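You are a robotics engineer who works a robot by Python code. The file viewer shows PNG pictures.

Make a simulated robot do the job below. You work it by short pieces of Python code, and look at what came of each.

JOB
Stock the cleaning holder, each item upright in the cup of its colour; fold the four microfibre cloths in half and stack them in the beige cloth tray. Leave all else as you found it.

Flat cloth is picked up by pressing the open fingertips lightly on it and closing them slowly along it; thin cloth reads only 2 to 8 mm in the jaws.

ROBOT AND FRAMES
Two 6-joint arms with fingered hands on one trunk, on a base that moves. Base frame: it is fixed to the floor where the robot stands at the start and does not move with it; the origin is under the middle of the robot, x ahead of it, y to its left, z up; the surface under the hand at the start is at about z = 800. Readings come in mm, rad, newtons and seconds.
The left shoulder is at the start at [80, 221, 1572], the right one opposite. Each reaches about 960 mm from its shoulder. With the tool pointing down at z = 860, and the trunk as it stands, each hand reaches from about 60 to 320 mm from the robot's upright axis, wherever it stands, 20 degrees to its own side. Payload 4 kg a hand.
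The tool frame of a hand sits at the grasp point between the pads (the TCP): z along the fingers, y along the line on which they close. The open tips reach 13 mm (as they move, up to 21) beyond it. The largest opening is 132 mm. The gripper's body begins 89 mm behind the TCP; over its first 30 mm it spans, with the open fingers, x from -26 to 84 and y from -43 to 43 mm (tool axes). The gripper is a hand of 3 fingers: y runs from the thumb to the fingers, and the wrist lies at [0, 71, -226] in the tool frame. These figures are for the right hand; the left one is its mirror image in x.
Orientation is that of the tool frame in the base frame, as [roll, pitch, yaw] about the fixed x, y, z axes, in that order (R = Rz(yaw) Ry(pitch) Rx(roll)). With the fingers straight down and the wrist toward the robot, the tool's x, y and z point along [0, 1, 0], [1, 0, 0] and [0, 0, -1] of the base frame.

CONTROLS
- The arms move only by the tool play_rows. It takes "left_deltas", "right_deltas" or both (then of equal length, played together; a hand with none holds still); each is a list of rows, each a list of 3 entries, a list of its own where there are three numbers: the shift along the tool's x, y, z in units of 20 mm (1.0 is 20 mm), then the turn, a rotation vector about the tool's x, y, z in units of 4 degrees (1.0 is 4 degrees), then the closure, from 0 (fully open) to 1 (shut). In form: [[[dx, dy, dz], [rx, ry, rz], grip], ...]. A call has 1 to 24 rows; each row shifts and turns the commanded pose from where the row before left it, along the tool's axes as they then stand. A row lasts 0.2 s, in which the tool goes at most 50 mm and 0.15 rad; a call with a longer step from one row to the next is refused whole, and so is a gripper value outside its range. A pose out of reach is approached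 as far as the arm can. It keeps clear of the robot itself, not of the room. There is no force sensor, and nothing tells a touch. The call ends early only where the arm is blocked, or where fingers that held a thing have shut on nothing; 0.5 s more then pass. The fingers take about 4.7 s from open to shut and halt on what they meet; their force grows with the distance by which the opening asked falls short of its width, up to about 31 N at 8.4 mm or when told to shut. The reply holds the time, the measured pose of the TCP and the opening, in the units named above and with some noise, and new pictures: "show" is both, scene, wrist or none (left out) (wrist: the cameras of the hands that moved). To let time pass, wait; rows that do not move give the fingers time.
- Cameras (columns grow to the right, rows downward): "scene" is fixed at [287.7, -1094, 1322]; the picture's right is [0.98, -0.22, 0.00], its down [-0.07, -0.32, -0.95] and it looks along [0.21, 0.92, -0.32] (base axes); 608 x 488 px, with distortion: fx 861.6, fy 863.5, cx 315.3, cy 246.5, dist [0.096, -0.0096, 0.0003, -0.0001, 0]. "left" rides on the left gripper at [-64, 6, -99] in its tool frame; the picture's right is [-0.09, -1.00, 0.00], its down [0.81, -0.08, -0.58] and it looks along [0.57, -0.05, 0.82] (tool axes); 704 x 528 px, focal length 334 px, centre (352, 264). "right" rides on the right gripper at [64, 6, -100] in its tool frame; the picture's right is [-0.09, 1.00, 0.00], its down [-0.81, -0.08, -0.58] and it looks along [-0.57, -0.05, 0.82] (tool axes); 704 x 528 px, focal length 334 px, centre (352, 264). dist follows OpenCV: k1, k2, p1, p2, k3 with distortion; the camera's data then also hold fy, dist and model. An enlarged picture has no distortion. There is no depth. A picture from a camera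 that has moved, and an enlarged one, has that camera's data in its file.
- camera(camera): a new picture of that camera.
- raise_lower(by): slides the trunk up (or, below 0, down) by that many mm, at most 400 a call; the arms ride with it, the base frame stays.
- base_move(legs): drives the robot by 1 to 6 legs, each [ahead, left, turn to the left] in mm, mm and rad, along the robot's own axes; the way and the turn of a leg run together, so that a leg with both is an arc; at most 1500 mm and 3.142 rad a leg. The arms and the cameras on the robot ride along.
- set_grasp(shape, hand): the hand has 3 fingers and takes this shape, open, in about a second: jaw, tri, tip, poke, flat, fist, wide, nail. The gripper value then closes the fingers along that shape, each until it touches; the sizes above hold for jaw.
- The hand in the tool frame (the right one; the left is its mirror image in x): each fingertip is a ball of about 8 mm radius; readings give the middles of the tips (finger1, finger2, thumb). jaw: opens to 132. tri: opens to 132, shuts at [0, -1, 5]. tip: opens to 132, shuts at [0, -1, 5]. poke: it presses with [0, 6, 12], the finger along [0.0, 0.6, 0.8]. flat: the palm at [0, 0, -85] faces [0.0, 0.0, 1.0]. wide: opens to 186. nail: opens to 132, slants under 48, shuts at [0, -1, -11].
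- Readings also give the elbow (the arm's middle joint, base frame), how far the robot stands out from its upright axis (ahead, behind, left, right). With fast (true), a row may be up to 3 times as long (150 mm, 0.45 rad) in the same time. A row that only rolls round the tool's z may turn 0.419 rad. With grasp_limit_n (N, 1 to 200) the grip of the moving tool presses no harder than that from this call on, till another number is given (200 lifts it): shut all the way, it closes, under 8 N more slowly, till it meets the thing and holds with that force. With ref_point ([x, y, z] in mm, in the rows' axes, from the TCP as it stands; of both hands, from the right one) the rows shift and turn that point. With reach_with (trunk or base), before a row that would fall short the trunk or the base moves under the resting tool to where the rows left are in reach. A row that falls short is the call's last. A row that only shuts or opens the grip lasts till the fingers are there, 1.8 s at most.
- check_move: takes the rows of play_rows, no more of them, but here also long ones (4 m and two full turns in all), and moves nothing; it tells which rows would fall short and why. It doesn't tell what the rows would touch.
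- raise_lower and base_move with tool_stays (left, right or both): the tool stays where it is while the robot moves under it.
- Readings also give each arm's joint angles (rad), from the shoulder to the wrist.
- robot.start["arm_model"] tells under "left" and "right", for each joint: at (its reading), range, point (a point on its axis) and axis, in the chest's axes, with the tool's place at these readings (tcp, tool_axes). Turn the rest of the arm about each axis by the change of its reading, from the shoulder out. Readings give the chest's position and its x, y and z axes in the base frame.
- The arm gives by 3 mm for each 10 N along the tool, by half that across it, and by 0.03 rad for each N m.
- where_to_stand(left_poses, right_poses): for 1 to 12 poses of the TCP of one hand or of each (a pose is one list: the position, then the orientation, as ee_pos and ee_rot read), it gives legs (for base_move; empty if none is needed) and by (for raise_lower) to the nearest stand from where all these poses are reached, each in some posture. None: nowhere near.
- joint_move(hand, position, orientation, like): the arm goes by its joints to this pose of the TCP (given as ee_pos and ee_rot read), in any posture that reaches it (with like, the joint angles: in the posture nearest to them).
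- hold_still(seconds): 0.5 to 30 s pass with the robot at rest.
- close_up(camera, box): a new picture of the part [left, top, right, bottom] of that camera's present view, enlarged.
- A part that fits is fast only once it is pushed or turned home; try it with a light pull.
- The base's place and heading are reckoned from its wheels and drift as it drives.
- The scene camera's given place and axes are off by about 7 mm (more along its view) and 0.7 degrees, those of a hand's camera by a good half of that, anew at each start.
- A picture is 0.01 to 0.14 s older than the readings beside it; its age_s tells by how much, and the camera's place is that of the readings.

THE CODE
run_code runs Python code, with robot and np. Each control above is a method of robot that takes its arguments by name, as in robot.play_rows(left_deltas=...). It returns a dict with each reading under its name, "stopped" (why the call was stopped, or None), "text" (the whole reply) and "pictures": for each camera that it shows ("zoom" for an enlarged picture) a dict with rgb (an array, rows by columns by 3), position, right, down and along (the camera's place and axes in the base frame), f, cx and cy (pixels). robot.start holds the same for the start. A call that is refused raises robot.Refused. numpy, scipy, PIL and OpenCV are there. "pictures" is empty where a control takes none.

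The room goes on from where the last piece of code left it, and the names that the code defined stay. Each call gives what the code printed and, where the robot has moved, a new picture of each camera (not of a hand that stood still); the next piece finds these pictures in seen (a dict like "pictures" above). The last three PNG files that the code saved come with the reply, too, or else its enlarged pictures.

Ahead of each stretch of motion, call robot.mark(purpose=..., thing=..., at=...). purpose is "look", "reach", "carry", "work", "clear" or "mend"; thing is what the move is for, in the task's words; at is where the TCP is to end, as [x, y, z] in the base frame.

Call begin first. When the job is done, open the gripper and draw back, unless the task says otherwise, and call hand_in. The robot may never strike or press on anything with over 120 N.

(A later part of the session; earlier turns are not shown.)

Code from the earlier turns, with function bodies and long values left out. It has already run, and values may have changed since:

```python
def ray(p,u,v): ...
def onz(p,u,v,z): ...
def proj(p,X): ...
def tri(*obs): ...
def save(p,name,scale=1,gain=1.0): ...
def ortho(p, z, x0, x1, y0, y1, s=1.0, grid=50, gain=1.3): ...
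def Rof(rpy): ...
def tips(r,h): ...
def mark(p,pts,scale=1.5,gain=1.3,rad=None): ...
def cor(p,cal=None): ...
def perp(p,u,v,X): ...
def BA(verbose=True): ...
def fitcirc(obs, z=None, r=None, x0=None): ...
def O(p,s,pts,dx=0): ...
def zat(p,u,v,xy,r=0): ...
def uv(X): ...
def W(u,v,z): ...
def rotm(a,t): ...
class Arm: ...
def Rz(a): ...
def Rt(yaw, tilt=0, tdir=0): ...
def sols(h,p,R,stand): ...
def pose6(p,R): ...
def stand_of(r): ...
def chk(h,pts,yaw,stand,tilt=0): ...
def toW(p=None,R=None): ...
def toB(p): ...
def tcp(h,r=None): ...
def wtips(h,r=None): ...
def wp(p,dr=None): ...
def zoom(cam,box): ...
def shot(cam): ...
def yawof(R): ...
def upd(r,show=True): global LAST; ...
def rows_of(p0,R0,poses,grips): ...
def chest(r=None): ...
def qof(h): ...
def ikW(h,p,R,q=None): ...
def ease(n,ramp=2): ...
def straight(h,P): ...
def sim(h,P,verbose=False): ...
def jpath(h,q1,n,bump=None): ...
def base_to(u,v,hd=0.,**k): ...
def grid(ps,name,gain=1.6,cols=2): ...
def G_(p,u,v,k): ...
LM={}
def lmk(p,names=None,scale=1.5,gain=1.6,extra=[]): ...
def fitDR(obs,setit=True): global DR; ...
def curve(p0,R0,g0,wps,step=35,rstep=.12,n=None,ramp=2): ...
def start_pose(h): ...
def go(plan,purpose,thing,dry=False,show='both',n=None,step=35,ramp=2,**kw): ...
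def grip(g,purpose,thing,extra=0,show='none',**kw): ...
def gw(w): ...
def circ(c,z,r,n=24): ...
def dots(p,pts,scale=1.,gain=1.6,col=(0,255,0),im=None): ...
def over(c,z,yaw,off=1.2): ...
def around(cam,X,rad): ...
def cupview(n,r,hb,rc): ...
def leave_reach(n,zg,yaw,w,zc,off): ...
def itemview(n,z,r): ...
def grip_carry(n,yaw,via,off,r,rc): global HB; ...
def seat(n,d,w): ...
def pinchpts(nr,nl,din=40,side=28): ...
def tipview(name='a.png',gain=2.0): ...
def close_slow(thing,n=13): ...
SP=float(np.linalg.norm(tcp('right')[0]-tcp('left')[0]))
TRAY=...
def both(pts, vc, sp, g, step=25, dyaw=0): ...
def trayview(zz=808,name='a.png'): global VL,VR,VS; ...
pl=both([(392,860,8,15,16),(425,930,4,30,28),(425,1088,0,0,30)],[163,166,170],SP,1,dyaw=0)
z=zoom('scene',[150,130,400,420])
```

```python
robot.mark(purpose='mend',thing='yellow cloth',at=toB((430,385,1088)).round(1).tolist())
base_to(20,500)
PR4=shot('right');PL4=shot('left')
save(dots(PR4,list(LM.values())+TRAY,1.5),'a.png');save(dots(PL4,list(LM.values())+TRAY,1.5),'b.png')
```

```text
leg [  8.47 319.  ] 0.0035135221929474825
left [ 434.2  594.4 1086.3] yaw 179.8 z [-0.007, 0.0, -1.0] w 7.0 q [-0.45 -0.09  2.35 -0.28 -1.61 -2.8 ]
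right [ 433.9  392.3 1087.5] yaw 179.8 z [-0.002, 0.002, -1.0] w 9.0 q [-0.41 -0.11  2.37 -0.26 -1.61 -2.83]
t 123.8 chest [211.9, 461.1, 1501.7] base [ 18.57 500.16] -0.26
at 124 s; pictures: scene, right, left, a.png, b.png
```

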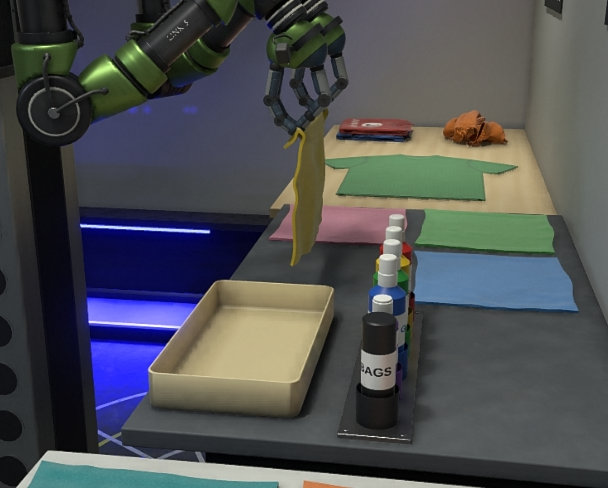

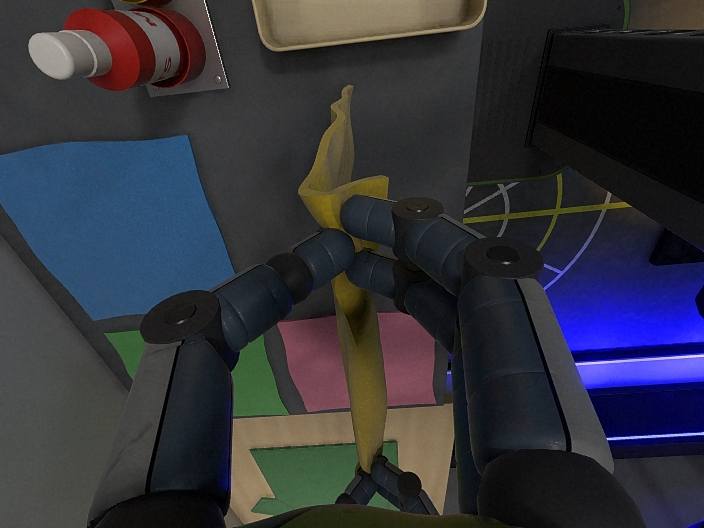

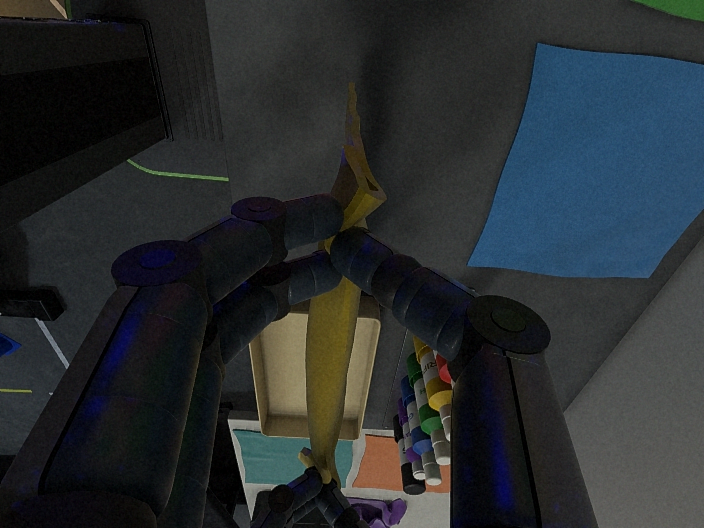

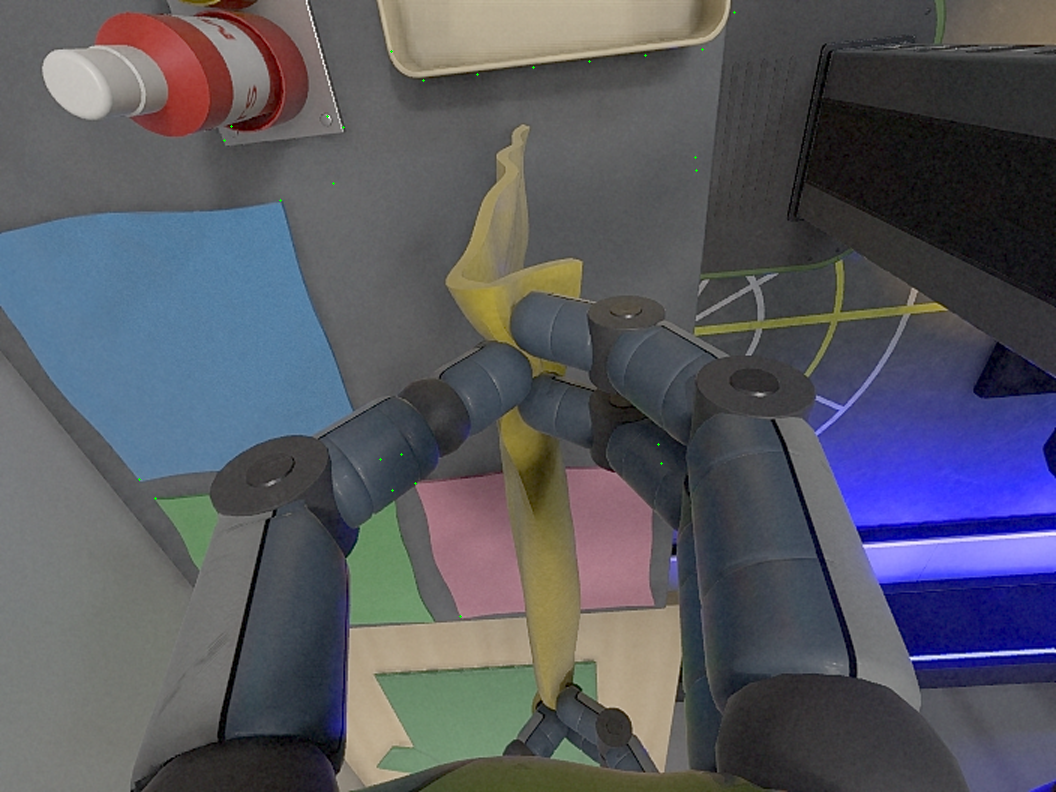

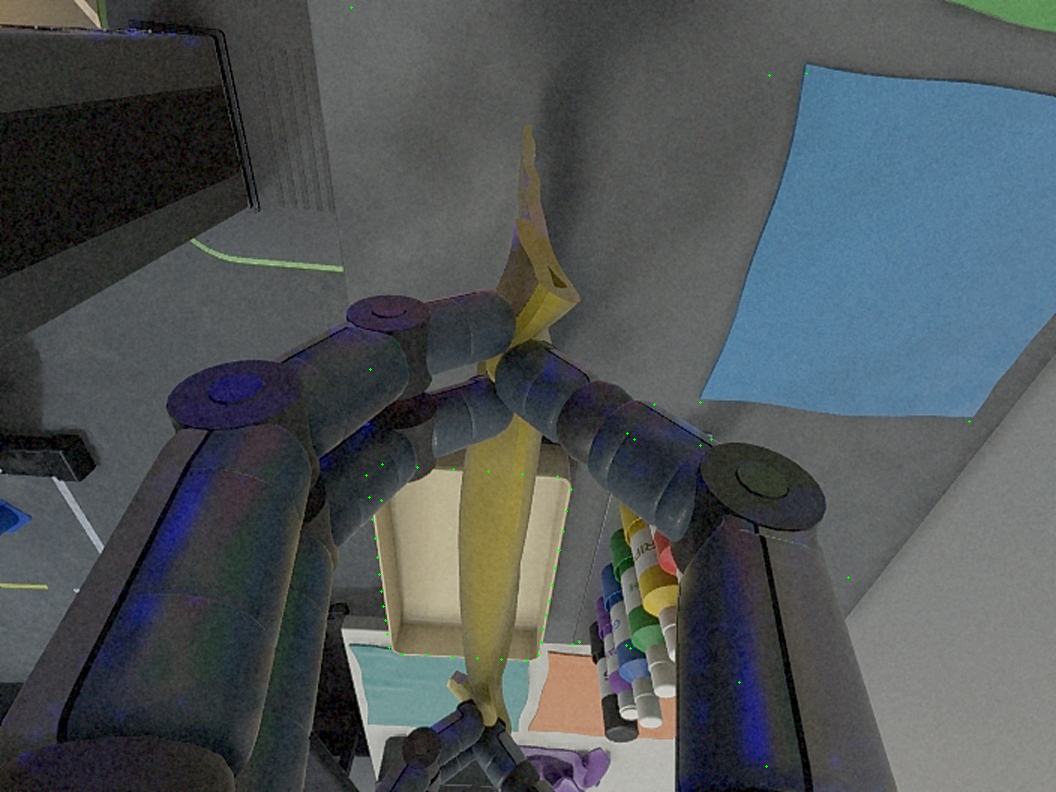

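```python
fitDR([(PR4,326/1.5,120/1.5,LM['screwC']),(PR4,343/1.5,132/1.5,LM['plC']),(PR4,226/1.5,145/1.5,LM['plD']),(PR4,281/1.5,204/1.5,LM['blu_nr']),(PR4,141/1.5,480/1.5,LM['blu_fl']),(PR4,415/1.5,483/1.5,LM['pnk_fr']),
 (PL4,808/1.5,68/1.5,LM['blu_nl']),(PL4,703/1.5,400/1.5,LM['blu_nr']),(PL4,973/1.5,417/1.5,LM['blu_fr'])])
pl=both([(575,1050,0,20,32),(578,1022,0,6,14),(540,1002,3,15,18),(420,885,12,30,26),(368,845,18,10,18),(364,824,8,4,10),(357,817.5,2,0,8)],[512]*7,SP,1,dyaw=3)
go(pl,'mend','yellow cloth',show='none')
pl=both([(352,818,0,0,8)],512,SP,gw(44),dyaw=3)
go(pl,'mend','yellow cloth',show='none');tipview()
```

```text
DR [-6.2  -7.46] 0.02 res [0.09 0.71 1.21 0.75 1.29 1.74 1.05 1.97 0.94]
left [356.2 613.7 818.5] yaw -176.8 z [-0.035, 0.0, -0.999] w 7.0 q [-0.53 -0.39  1.8  -0.46 -0.89 -2.35]
right [355.7 413.1 819.3] yaw 177.0 z [-0.034, -0.0, -0.999] w 9.0 q [-0.62 -0.36  1.78 -0.5  -0.93 -2.28]
t 130.8 chest [212.2, 465.6, 1501.8] base [ 21.44 505.36] -0.47
left [352.7 613.4 816.7] yaw -177.2 z [0.002, 0.0, -1.0] w 42.9 q [-0.56 -0.42  1.8  -0.52 -0.85 -2.29]
right [352.5 411.9 817. ] yaw 177.1 z [-0.002, -0.002, -1.0] w 25.9 q [-0.64 -0.38  1.78 -0.55 -0.9  -2.23]
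t 134.2 chest [212.1, 465.5, 1501.7] base [ 21.44 505.36] -0.47
at 134 s; pictures: scene, right, left, a.png
```

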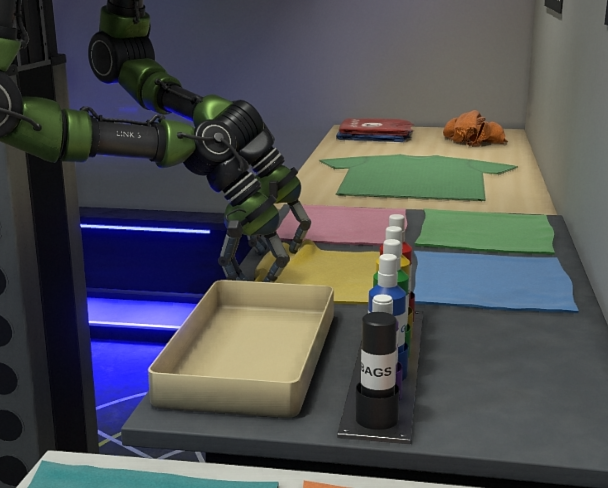

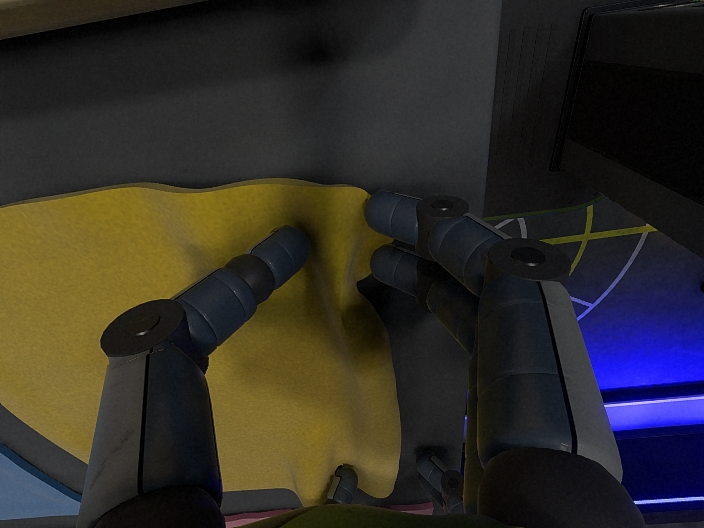

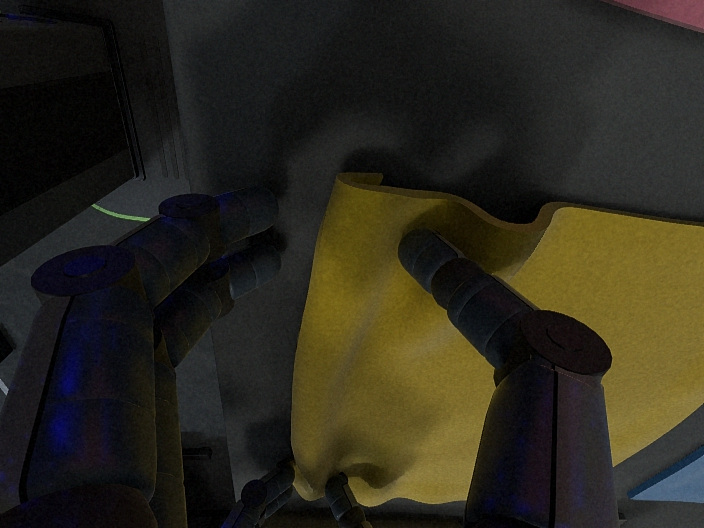

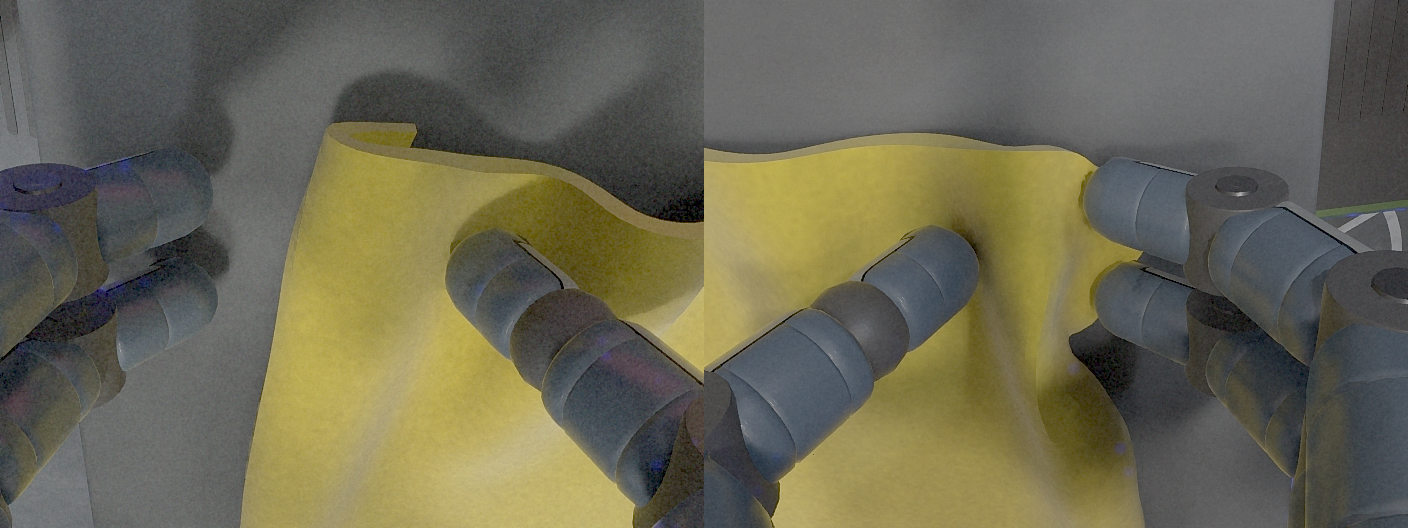

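```python
pl=both([(352,845,0,12,14),(440,880,0,0,28)],512,SP,gw(44),dyaw=0)
go(pl,'reach','yellow cloth',show='none')
def clothview(u0,u1,v0,v1,zz=805,s=3,name='a.png',mid=None):
    global VR,VL
    VR=shot('right');VL=shot('left');m=mid or (v0+v1)//2
    save(np.hstack([ortho(wp(VL),zz,u0,u1,m,v1,s,20,1.8),ortho(wp(VR),zz,u0,u1,v0,m,s,20,1.8)]),name)
clothview(290,610,350,670)
z=zoom('scene',[230,215,420,320]);save(z,'b.png',1.5,1.2)
```

```text
left [440.4 612.4 879.1] yaw -179.8 z [-0.002, -0.002, -1.0] w 44.2 q [-0.39 -0.25  1.86 -0.3  -0.98 -2.66]
right [440.1 411.1 879.7] yaw 179.7 z [0.004, -0.002, -1.0] w 43.2 q [-0.46 -0.22  1.84 -0.35 -1.   -2.59]
t 136.4 chest [213.1, 465.2, 1501.7] base [ 21.44 505.36] -0.47
at 136 s; pictures: scene, right, left, a.png, b.png
```

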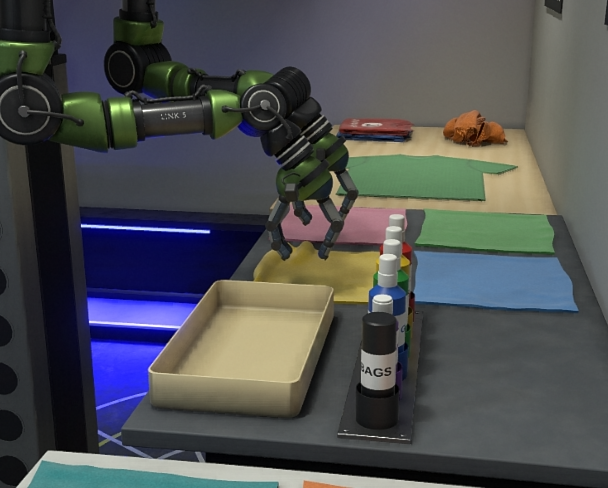

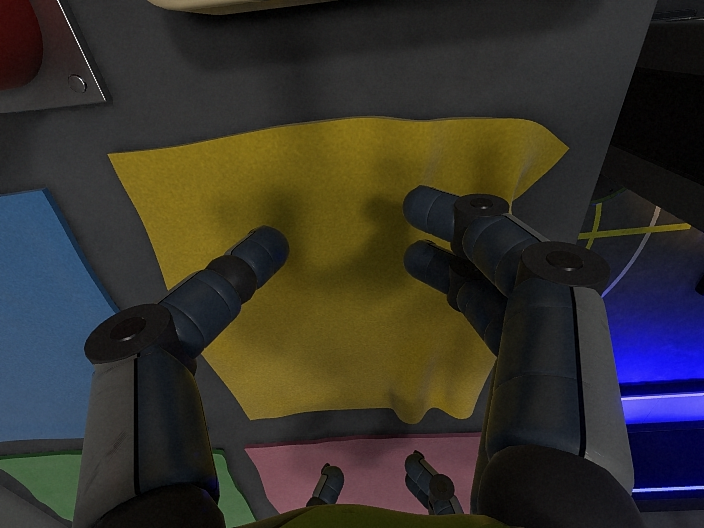

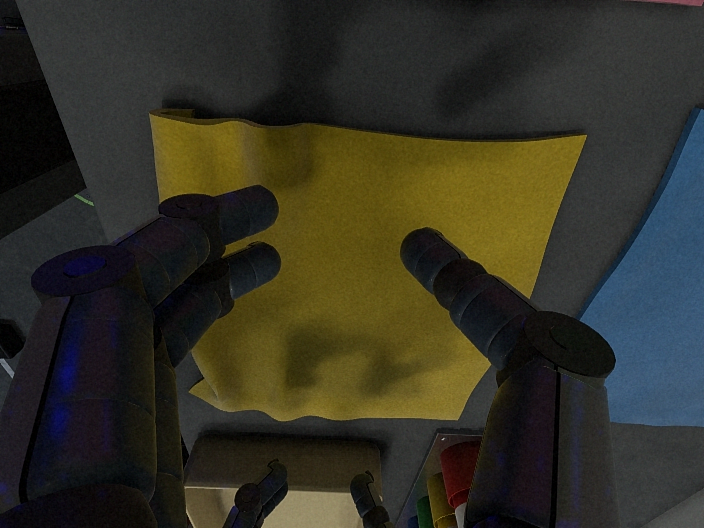

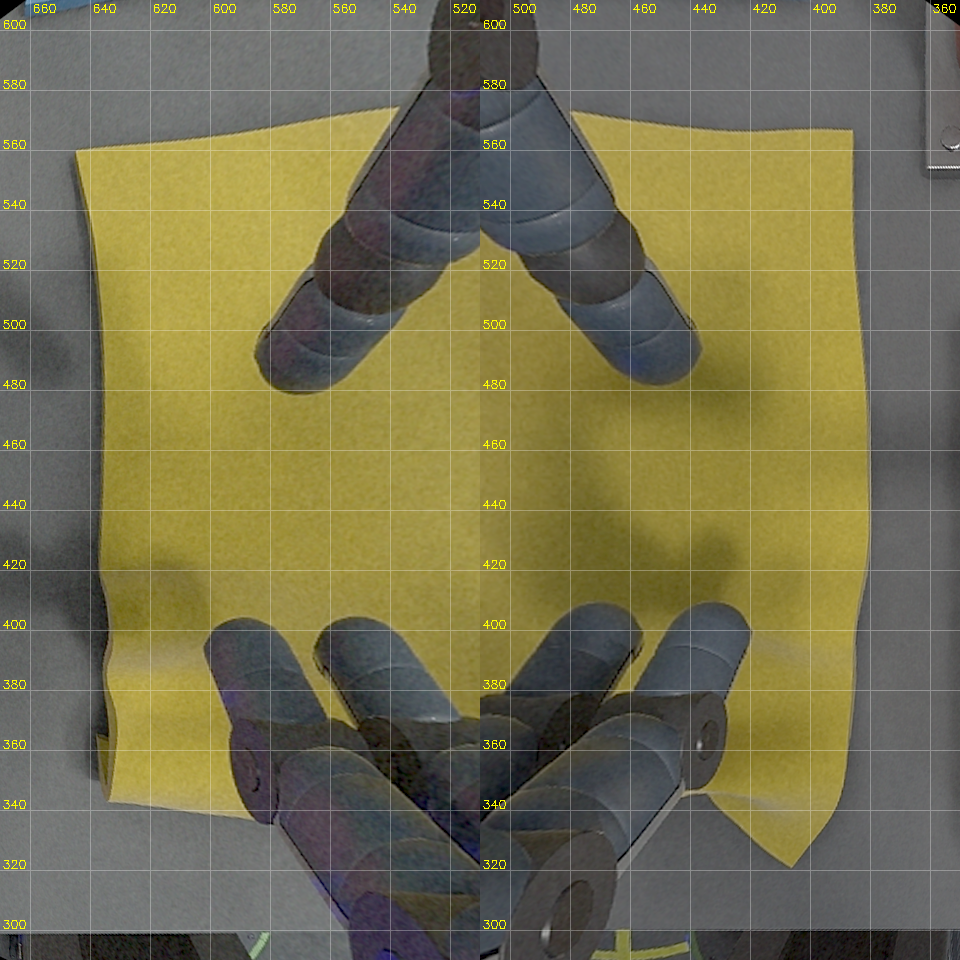

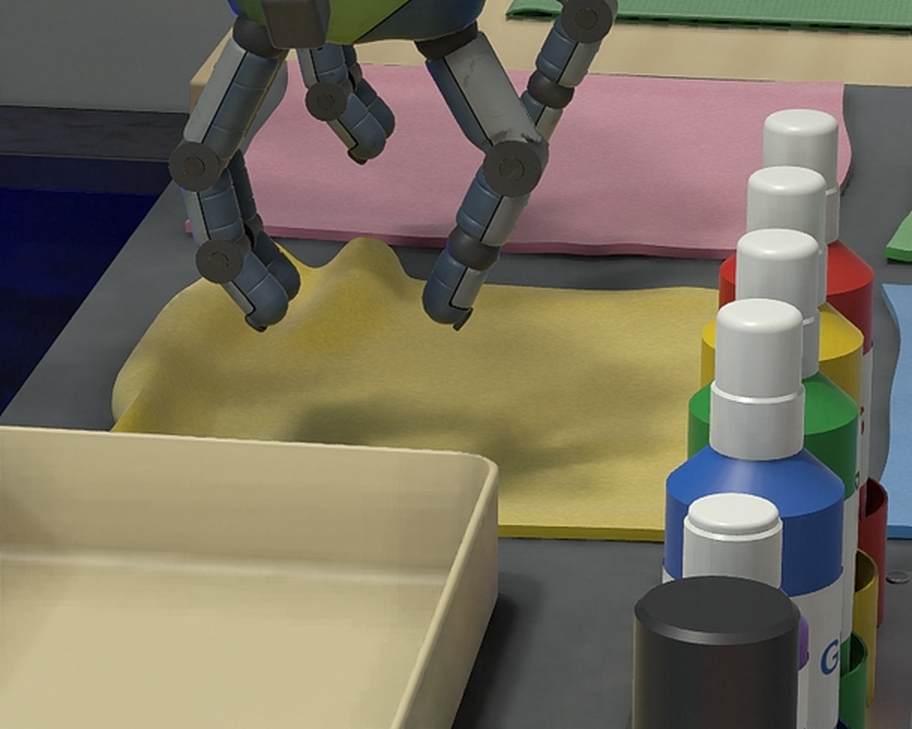

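```python
def pinch(pr,pl,thing,zc=814.5,dy=0):
    d=np.array(pl)-pr;a=np.degrees(np.arctan2(-d[0],d[1]));g=gw(44)
    go({h:[(np.r_[p,828],Rt(180+a+s*dy),g,4,22),(np.r_[p,zc],Rt(180+a+s*dy),g,0,7)] for h,p,s in(('right',pr,-1),('left',pl,1))},'reach',thing,show='none')
    close_slow(thing)
pinch((433.5,406),(432.5,610),'yellow cloth');tipview()
```

```text
left [432.2 609.8 817. ] yaw -179.8 z [0.0, 0.0, -1.0] w 44.2 q [-0.41 -0.23  1.66 -0.37 -0.81 -2.56]
right [433.8 405.9 816.8] yaw -179.5 z [-0.002, 0.004, -1.0] w 43.5 q [-0.44 -0.21  1.65 -0.37 -0.81 -2.55]
t 138.1 chest [211.6, 465.9, 1502.0] base [ 21.44 505.36] -0.47
left [431.7 609.6 814.9] yaw -179.8 z [-0.002, -0.002, -1.0] w 13.4 q [-0.41 -0.23  1.66 -0.37 -0.81 -2.55]
right [433.4 406.5 815.5] yaw -179.5 z [-0.002, 0.005, -1.0] w 12.5 q [-0.44 -0.21  1.64 -0.37 -0.81 -2.54]
t 142.5 chest [212.3, 465.6, 1501.7] base [ 21.44 505.36] -0.47
[[12.2, 9.9, 2.8], [-11.9, 9.6, 3.5], [0.0, -5.8, 0.2]] [[-12.1, 8.8, 3.5], [12.1, 9.0, 3.0], [-0.2, -7.4, 0.0]]
at 143 s; pictures: scene, right, left, a.png
```

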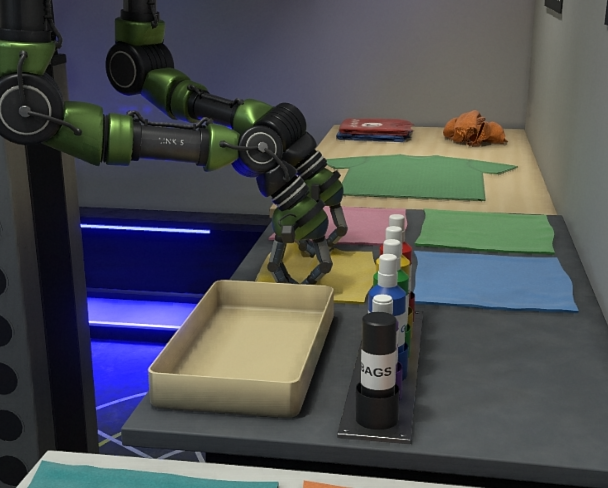

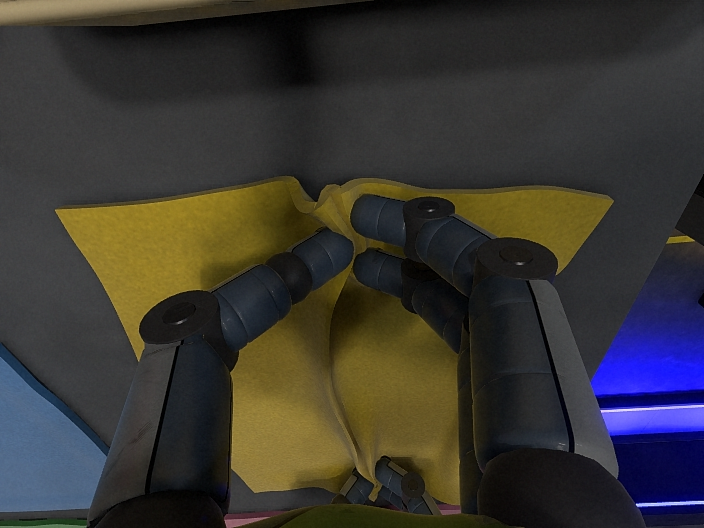

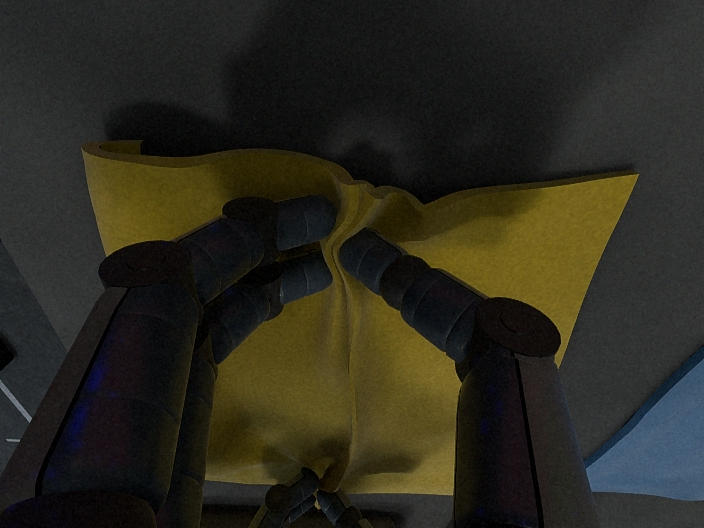

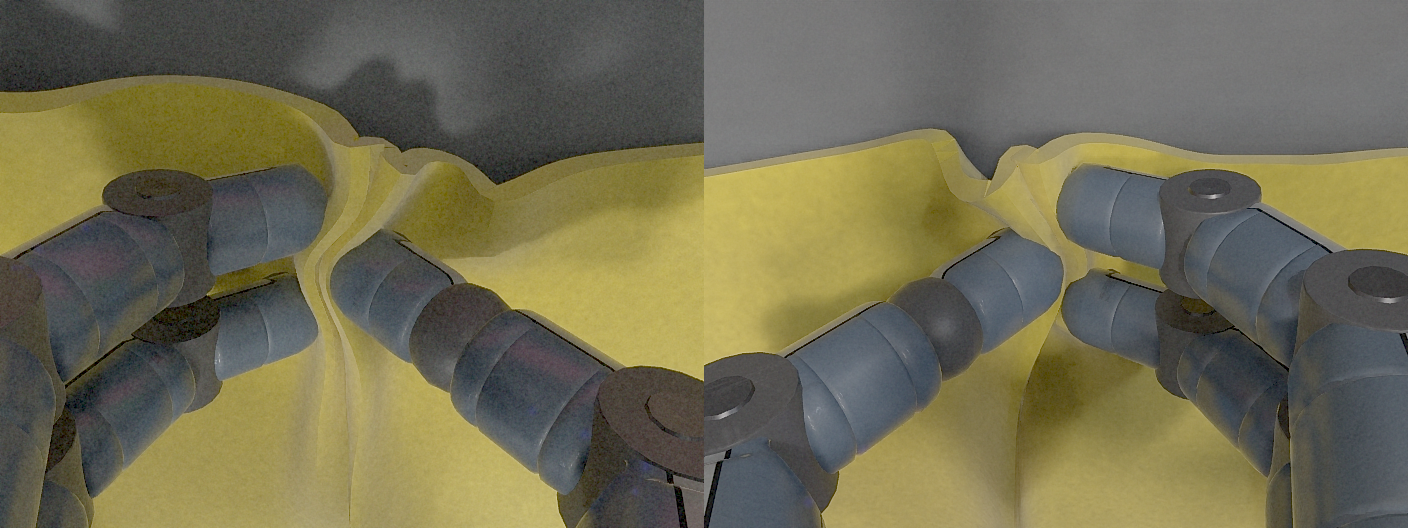

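```python
SP=206
pl=both([(433,850,0,10,14),(420,1005,0,0,26)],[508,507],SP,1,dyaw=0)
go(pl,'work','yellow cloth',show='none')
z=zoom('scene',[210,140,390,300]);save(z,'a.png',1.5,1.2)
```

```text
left [ 421.1  609.4 1003.9] yaw -179.8 z [-0.002, -0.002, -1.0] w 13.4 q [-0.43 -0.25  2.23 -0.28 -1.34 -2.73]
right [ 420.1  404.2 1003.3] yaw -180.0 z [-0.002, -0.003, -1.0] w 12.2 q [-0.46 -0.24  2.21 -0.3  -1.35 -2.72]
t 145.4 chest [212.9, 465.2, 1501.7] base [ 21.44 505.36] -0.47
at 145 s; pictures: scene, right, left, a.png
```

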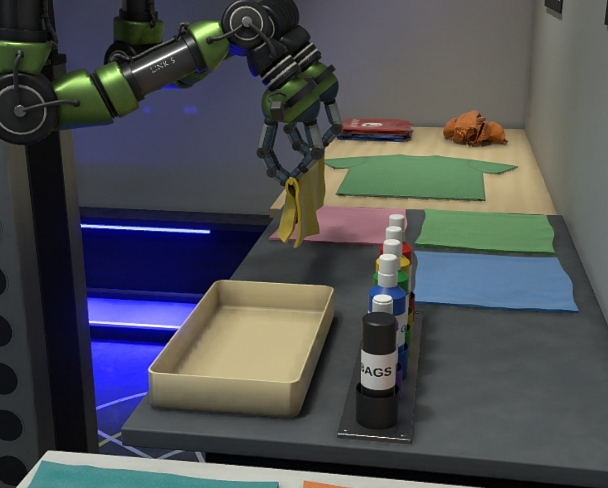

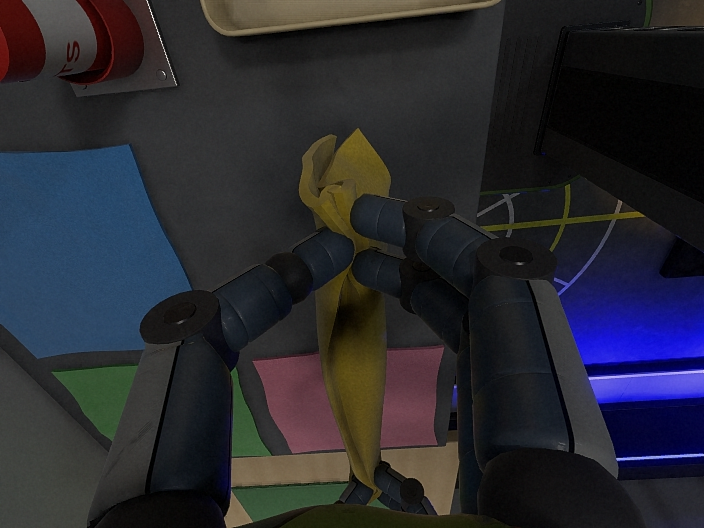

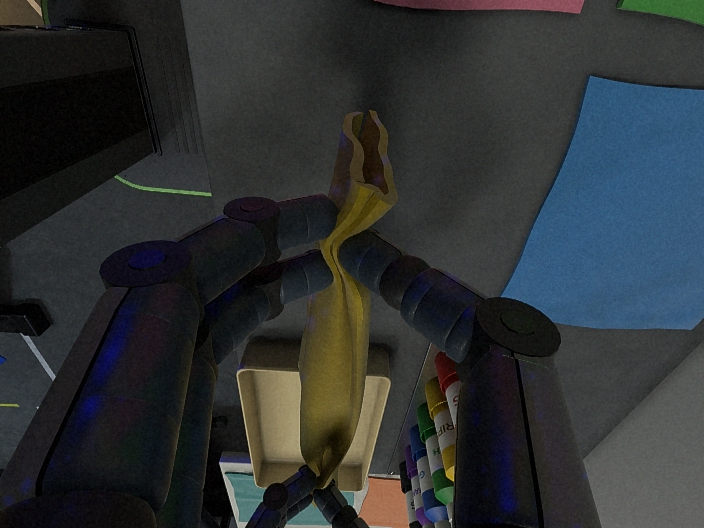

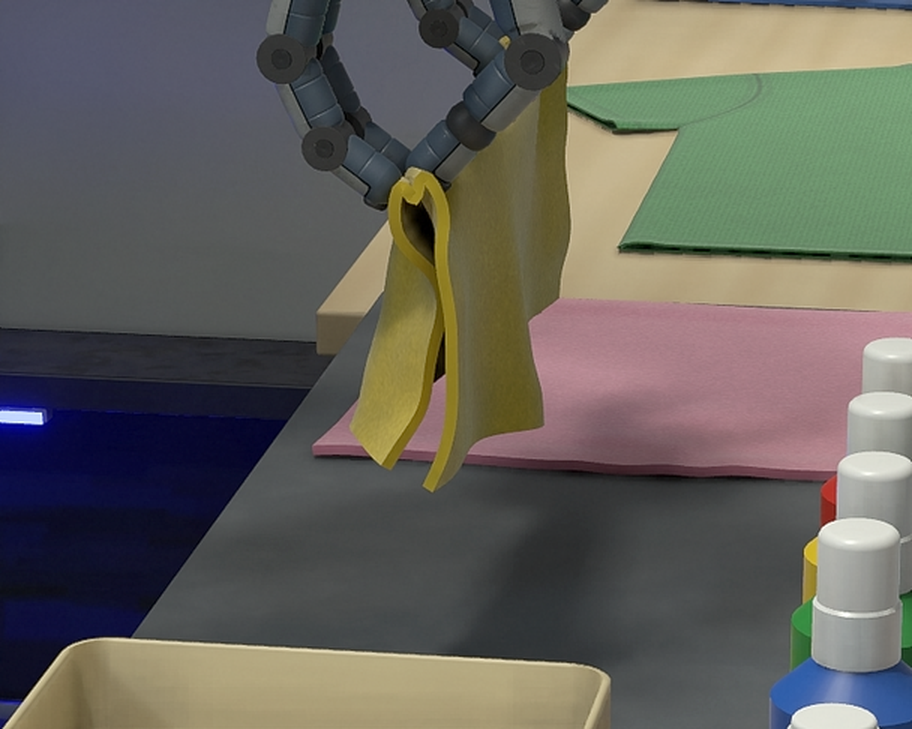

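```python
robot.mark(purpose='carry',thing='yellow cloth',at=toB((412,65,1004)).round(1).tolist())
base_to(12,166)
PR5=shot('right');PL5=shot('left')
TRAY=[np.array([u,v,852.]) for u in(312,503) for v in np.linspace(20,315,11)]+[np.array([u,v,852.]) for v in(3,332) for u in np.linspace(328,486,6)]
z=zoom('scene',[170,200,320,340]);zl=zoom('left',[280,90,440,230]);zr=zoom('right',[270,100,430,240])
grid([dots(PL5,list(LM.values())+TRAY),dots(PR5,list(LM.values())+TRAY)],'b.png',1)
grid([zl,zr,z],'a.png',1.8)
```

```text
leg [  -8.05 -339.39] 0.008174442146780647
left [ 411.5  270.5 1004.3] yaw -179.5 z [-0.002, -0.003, -1.0] w 13.4 q [-0.43 -0.25  2.23 -0.28 -1.34 -2.73]
right [ 412.9   65.2 1003.8] yaw -179.6 z [-0.004, -0.005, -1.0] w 12.2 q [-0.46 -0.23  2.21 -0.3  -1.35 -2.72]
t 147.9 chest [81.0, 151.1, 1501.7] base [ 11.9  158.62] -0.01
at 148 s; pictures: scene, right, left, b.png, a.png
```

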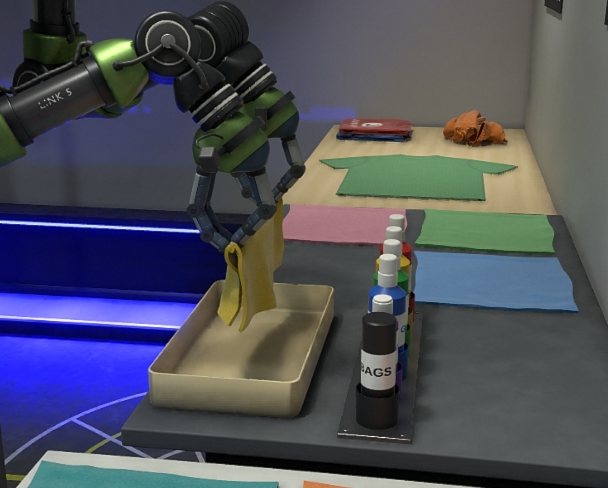

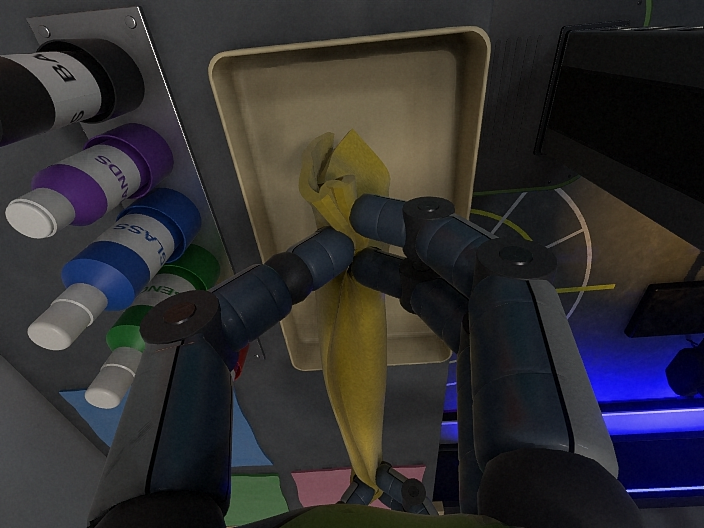

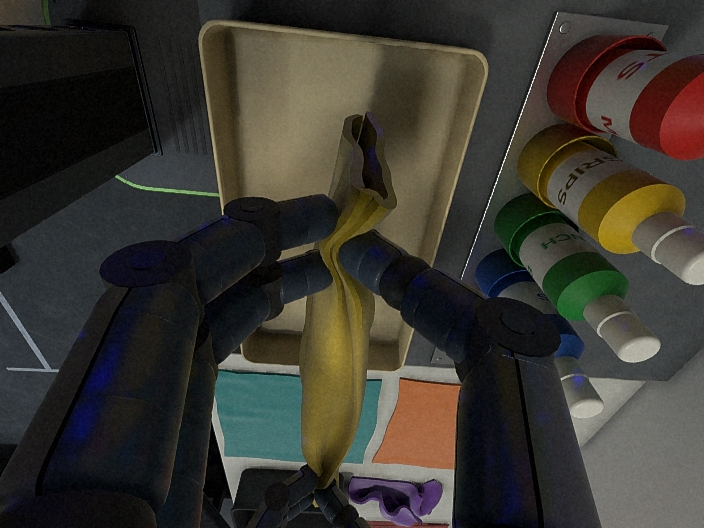

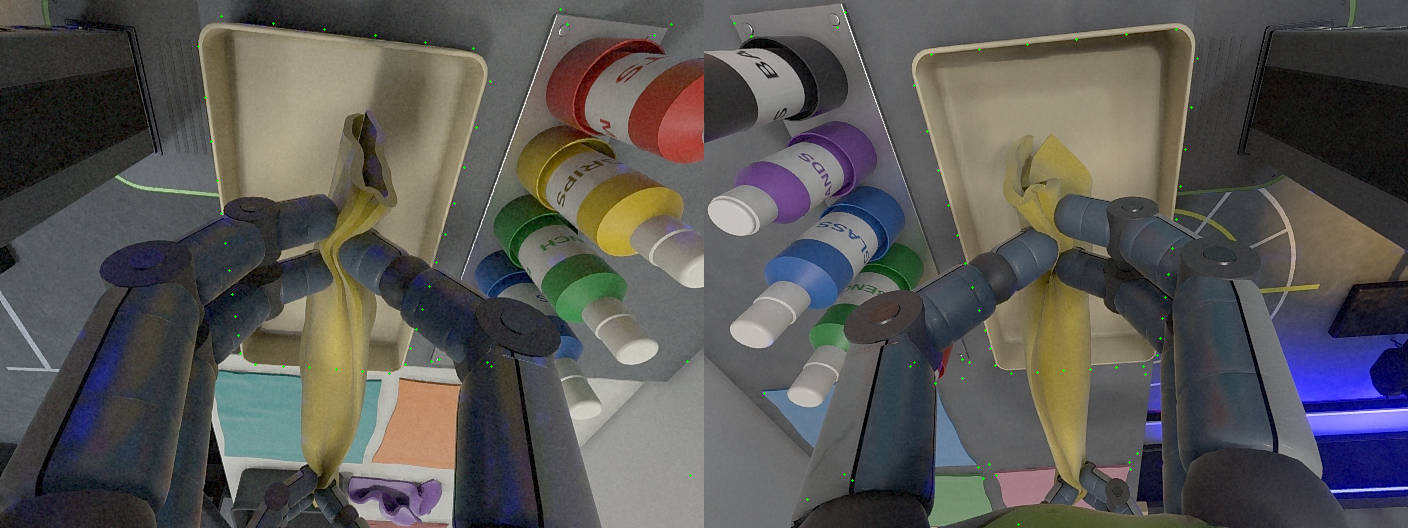

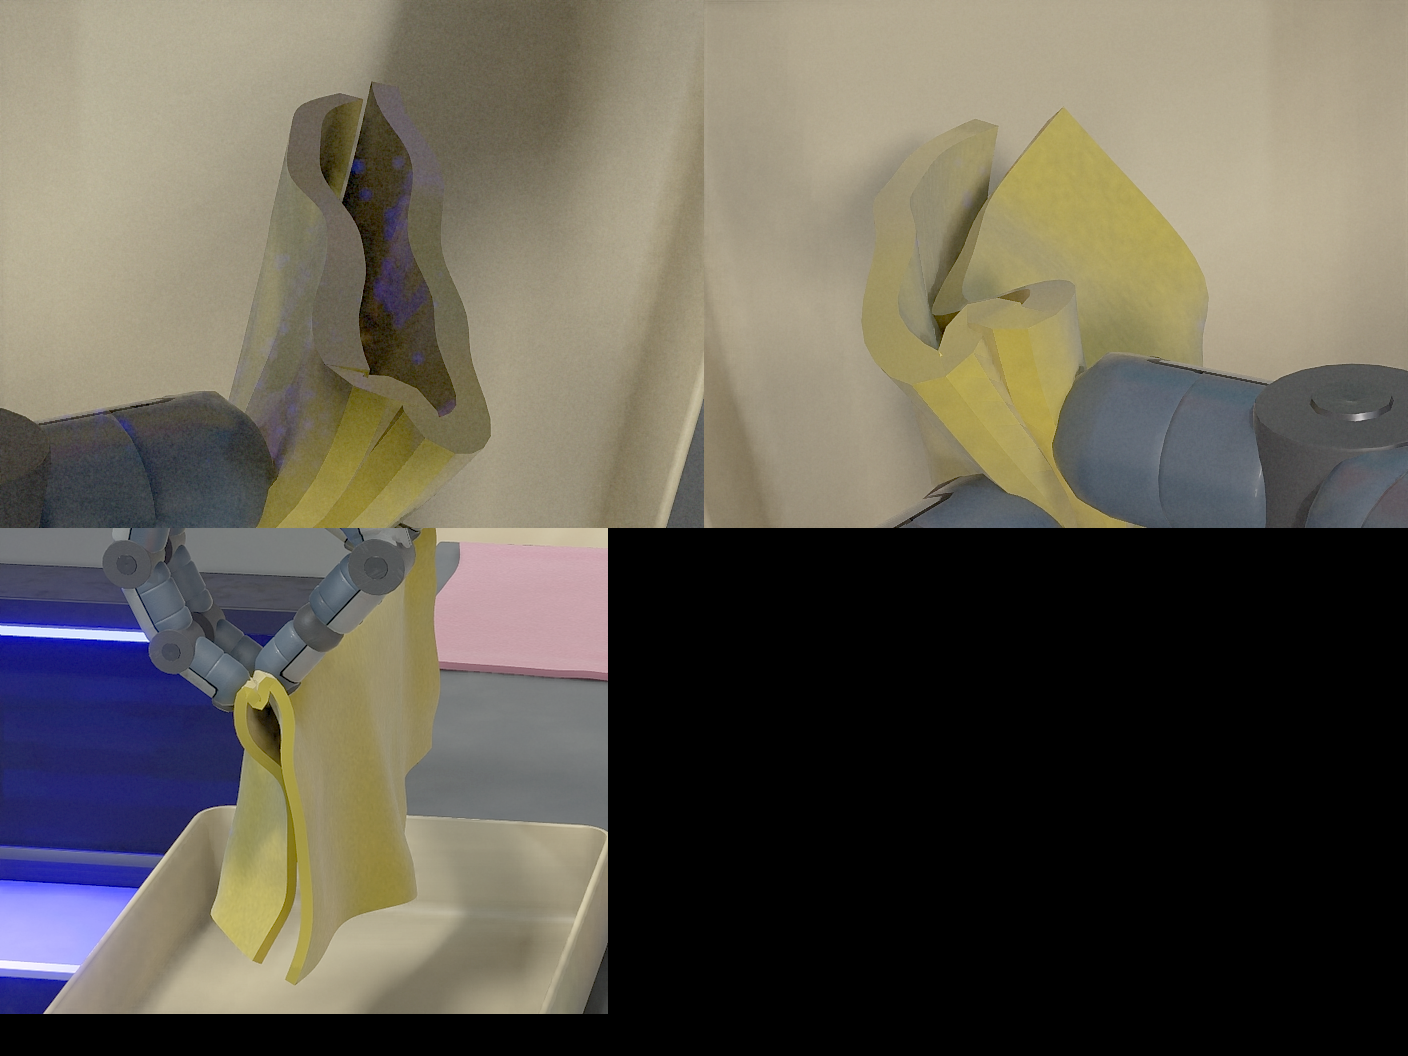

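```python
fitDR([(PR5,45,33,LM['screwB']),(PR5,132,23,LM['screwA']),(PR5,27,20,LM['plB']),(PR5,137,7,LM['plA']),(PR5,61,391,LM['blu_fr']),(PL5,565,28,LM['screwC']),(PL5,558,12,LM['plC']),(PL5,666,25,LM['plD'])])
print(tri((wp(z),293,984-528),(wp(zr),988-704,122)),tri((wp(z),258,962-528),(wp(zr),1062-704,108)),tcp('right')[0])
pl=both([(340,950,0,14,24),(332,924,2,5,10),(364,907,5,10,13),(410,868,10,15,16),(443,838,12,0,12)],167.5,SP,1,dyaw=0)
go(pl,'carry','yellow cloth',show='none');trayview()
```

```text
DR [-6.75 -3.2 ] -0.19 res [0.54 0.84 0.19 1.01 2.31 1.32 0.61 1.67]
(array([422.34,  46.31, 893.98]), [2.4, 2.4]) (array([410.3 ,  43.14, 903.12]), [2.8, 2.8]) [ 412.62   67.91 1003.8 ]
left [442.7 267.4 838.3] yaw 179.8 z [-0.204, 0.003, -0.979] w 12.5 q [-0.34 -0.09  1.62 -0.18 -1.07 -2.75]
right [442.4  62.2 837.4] yaw -180.0 z [-0.204, 0.003, -0.979] w 12.5 q [-0.36 -0.08  1.61 -0.18 -1.07 -2.74]
t 152.9 chest [79.8, 147.0, 1501.7] base [ 11.87 162.24] -0.22
at 153 s; pictures: scene, right, left, a.png, b.png
```

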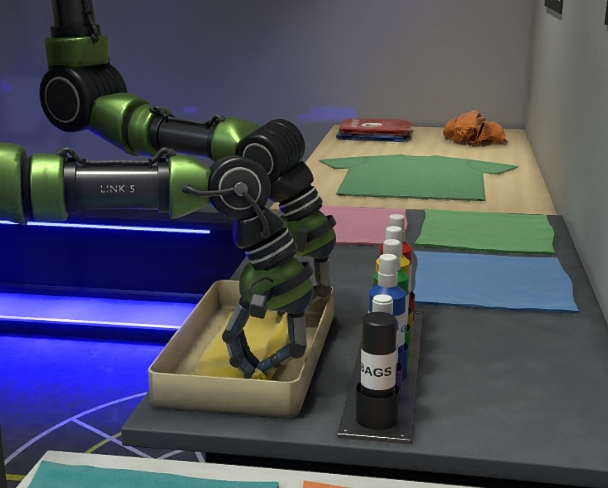

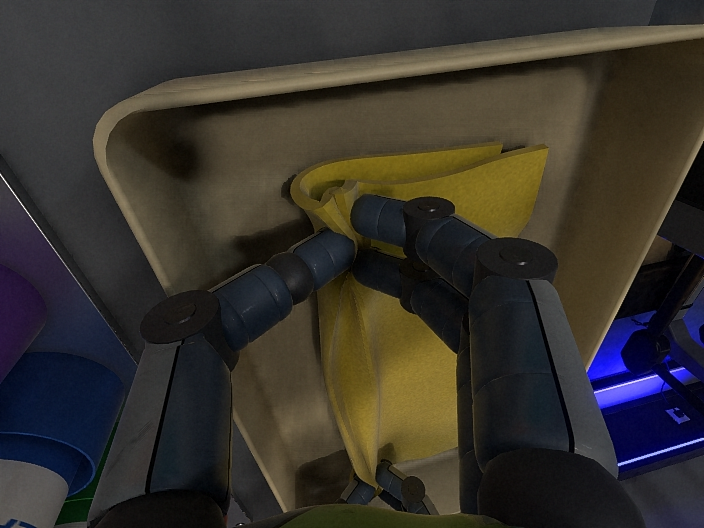

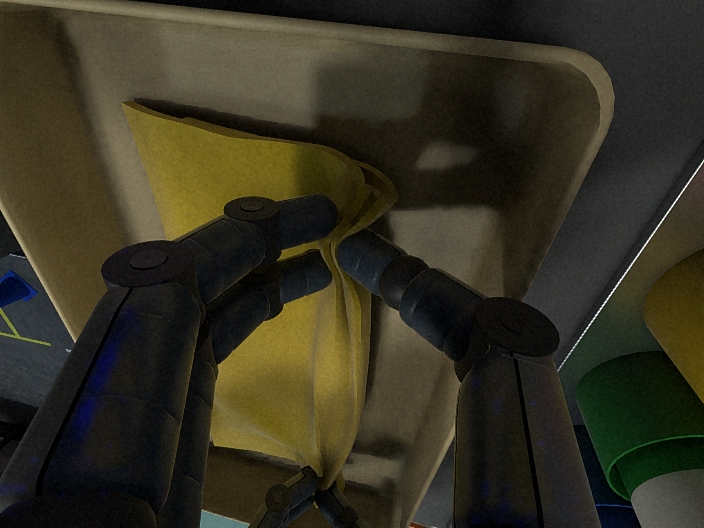

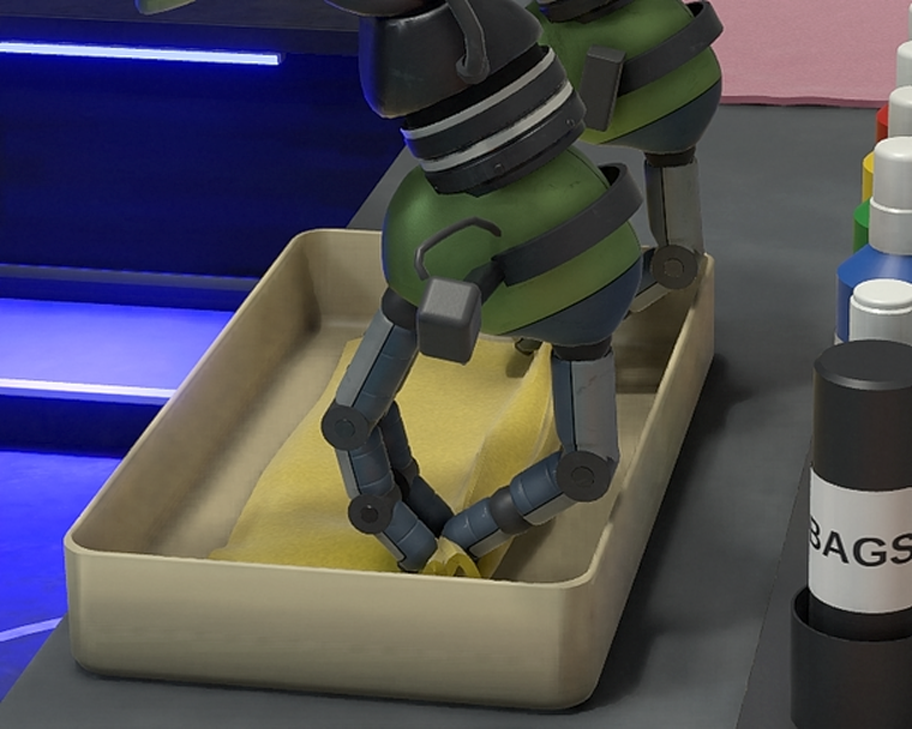

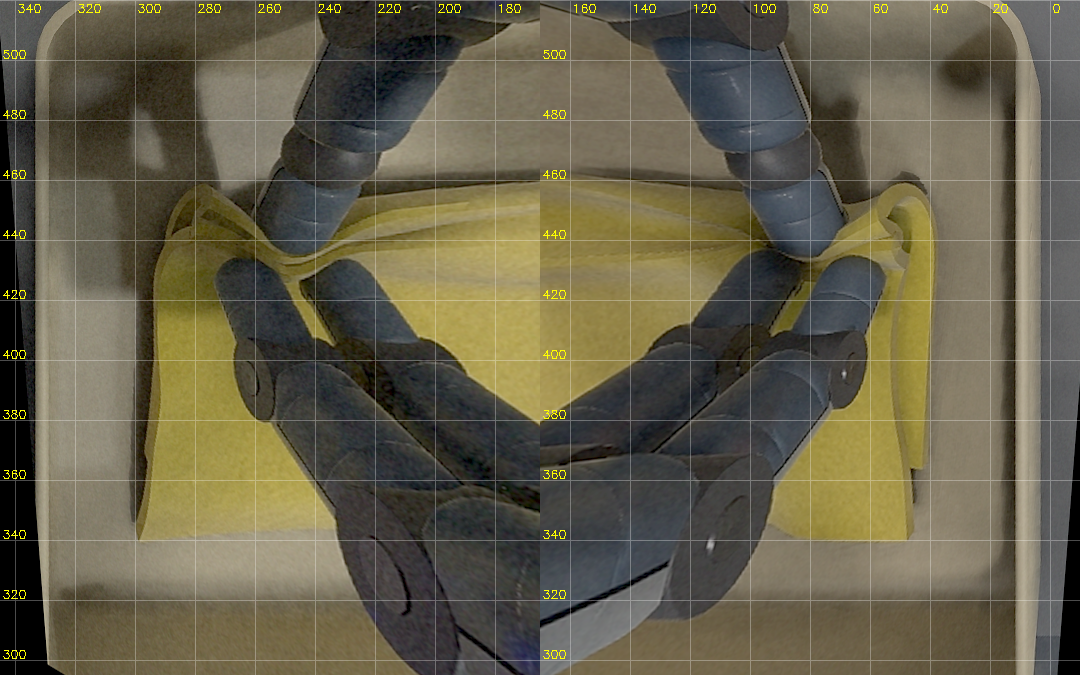

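```python
pl=both([(395,890,8,20,20),(345,930,2,10,18),(330,928,0,4,8),(331,915,2,4,8),(345,903,4,6,10),(372,900,6,0,10)],166,SP+2,1,dyaw=0)
go(pl,'mend','yellow cloth',show='none');trayview()
```

```text
left [371.6 269.8 901.1] yaw -180.0 z [-0.108, -0.005, -0.994] w 11.8 q [-0.45 -0.33  2.01 -0.27 -1.15 -2.64]
right [372.5  62.1 900.8] yaw 179.9 z [-0.108, -0.002, -0.994] w 12.2 q [-0.48 -0.32  2.   -0.28 -1.16 -2.62]
t 156.8 chest [79.1, 147.4, 1501.7] base [ 11.87 162.24] -0.22
at 157 s; pictures: scene, right, left, a.png, b.png
```

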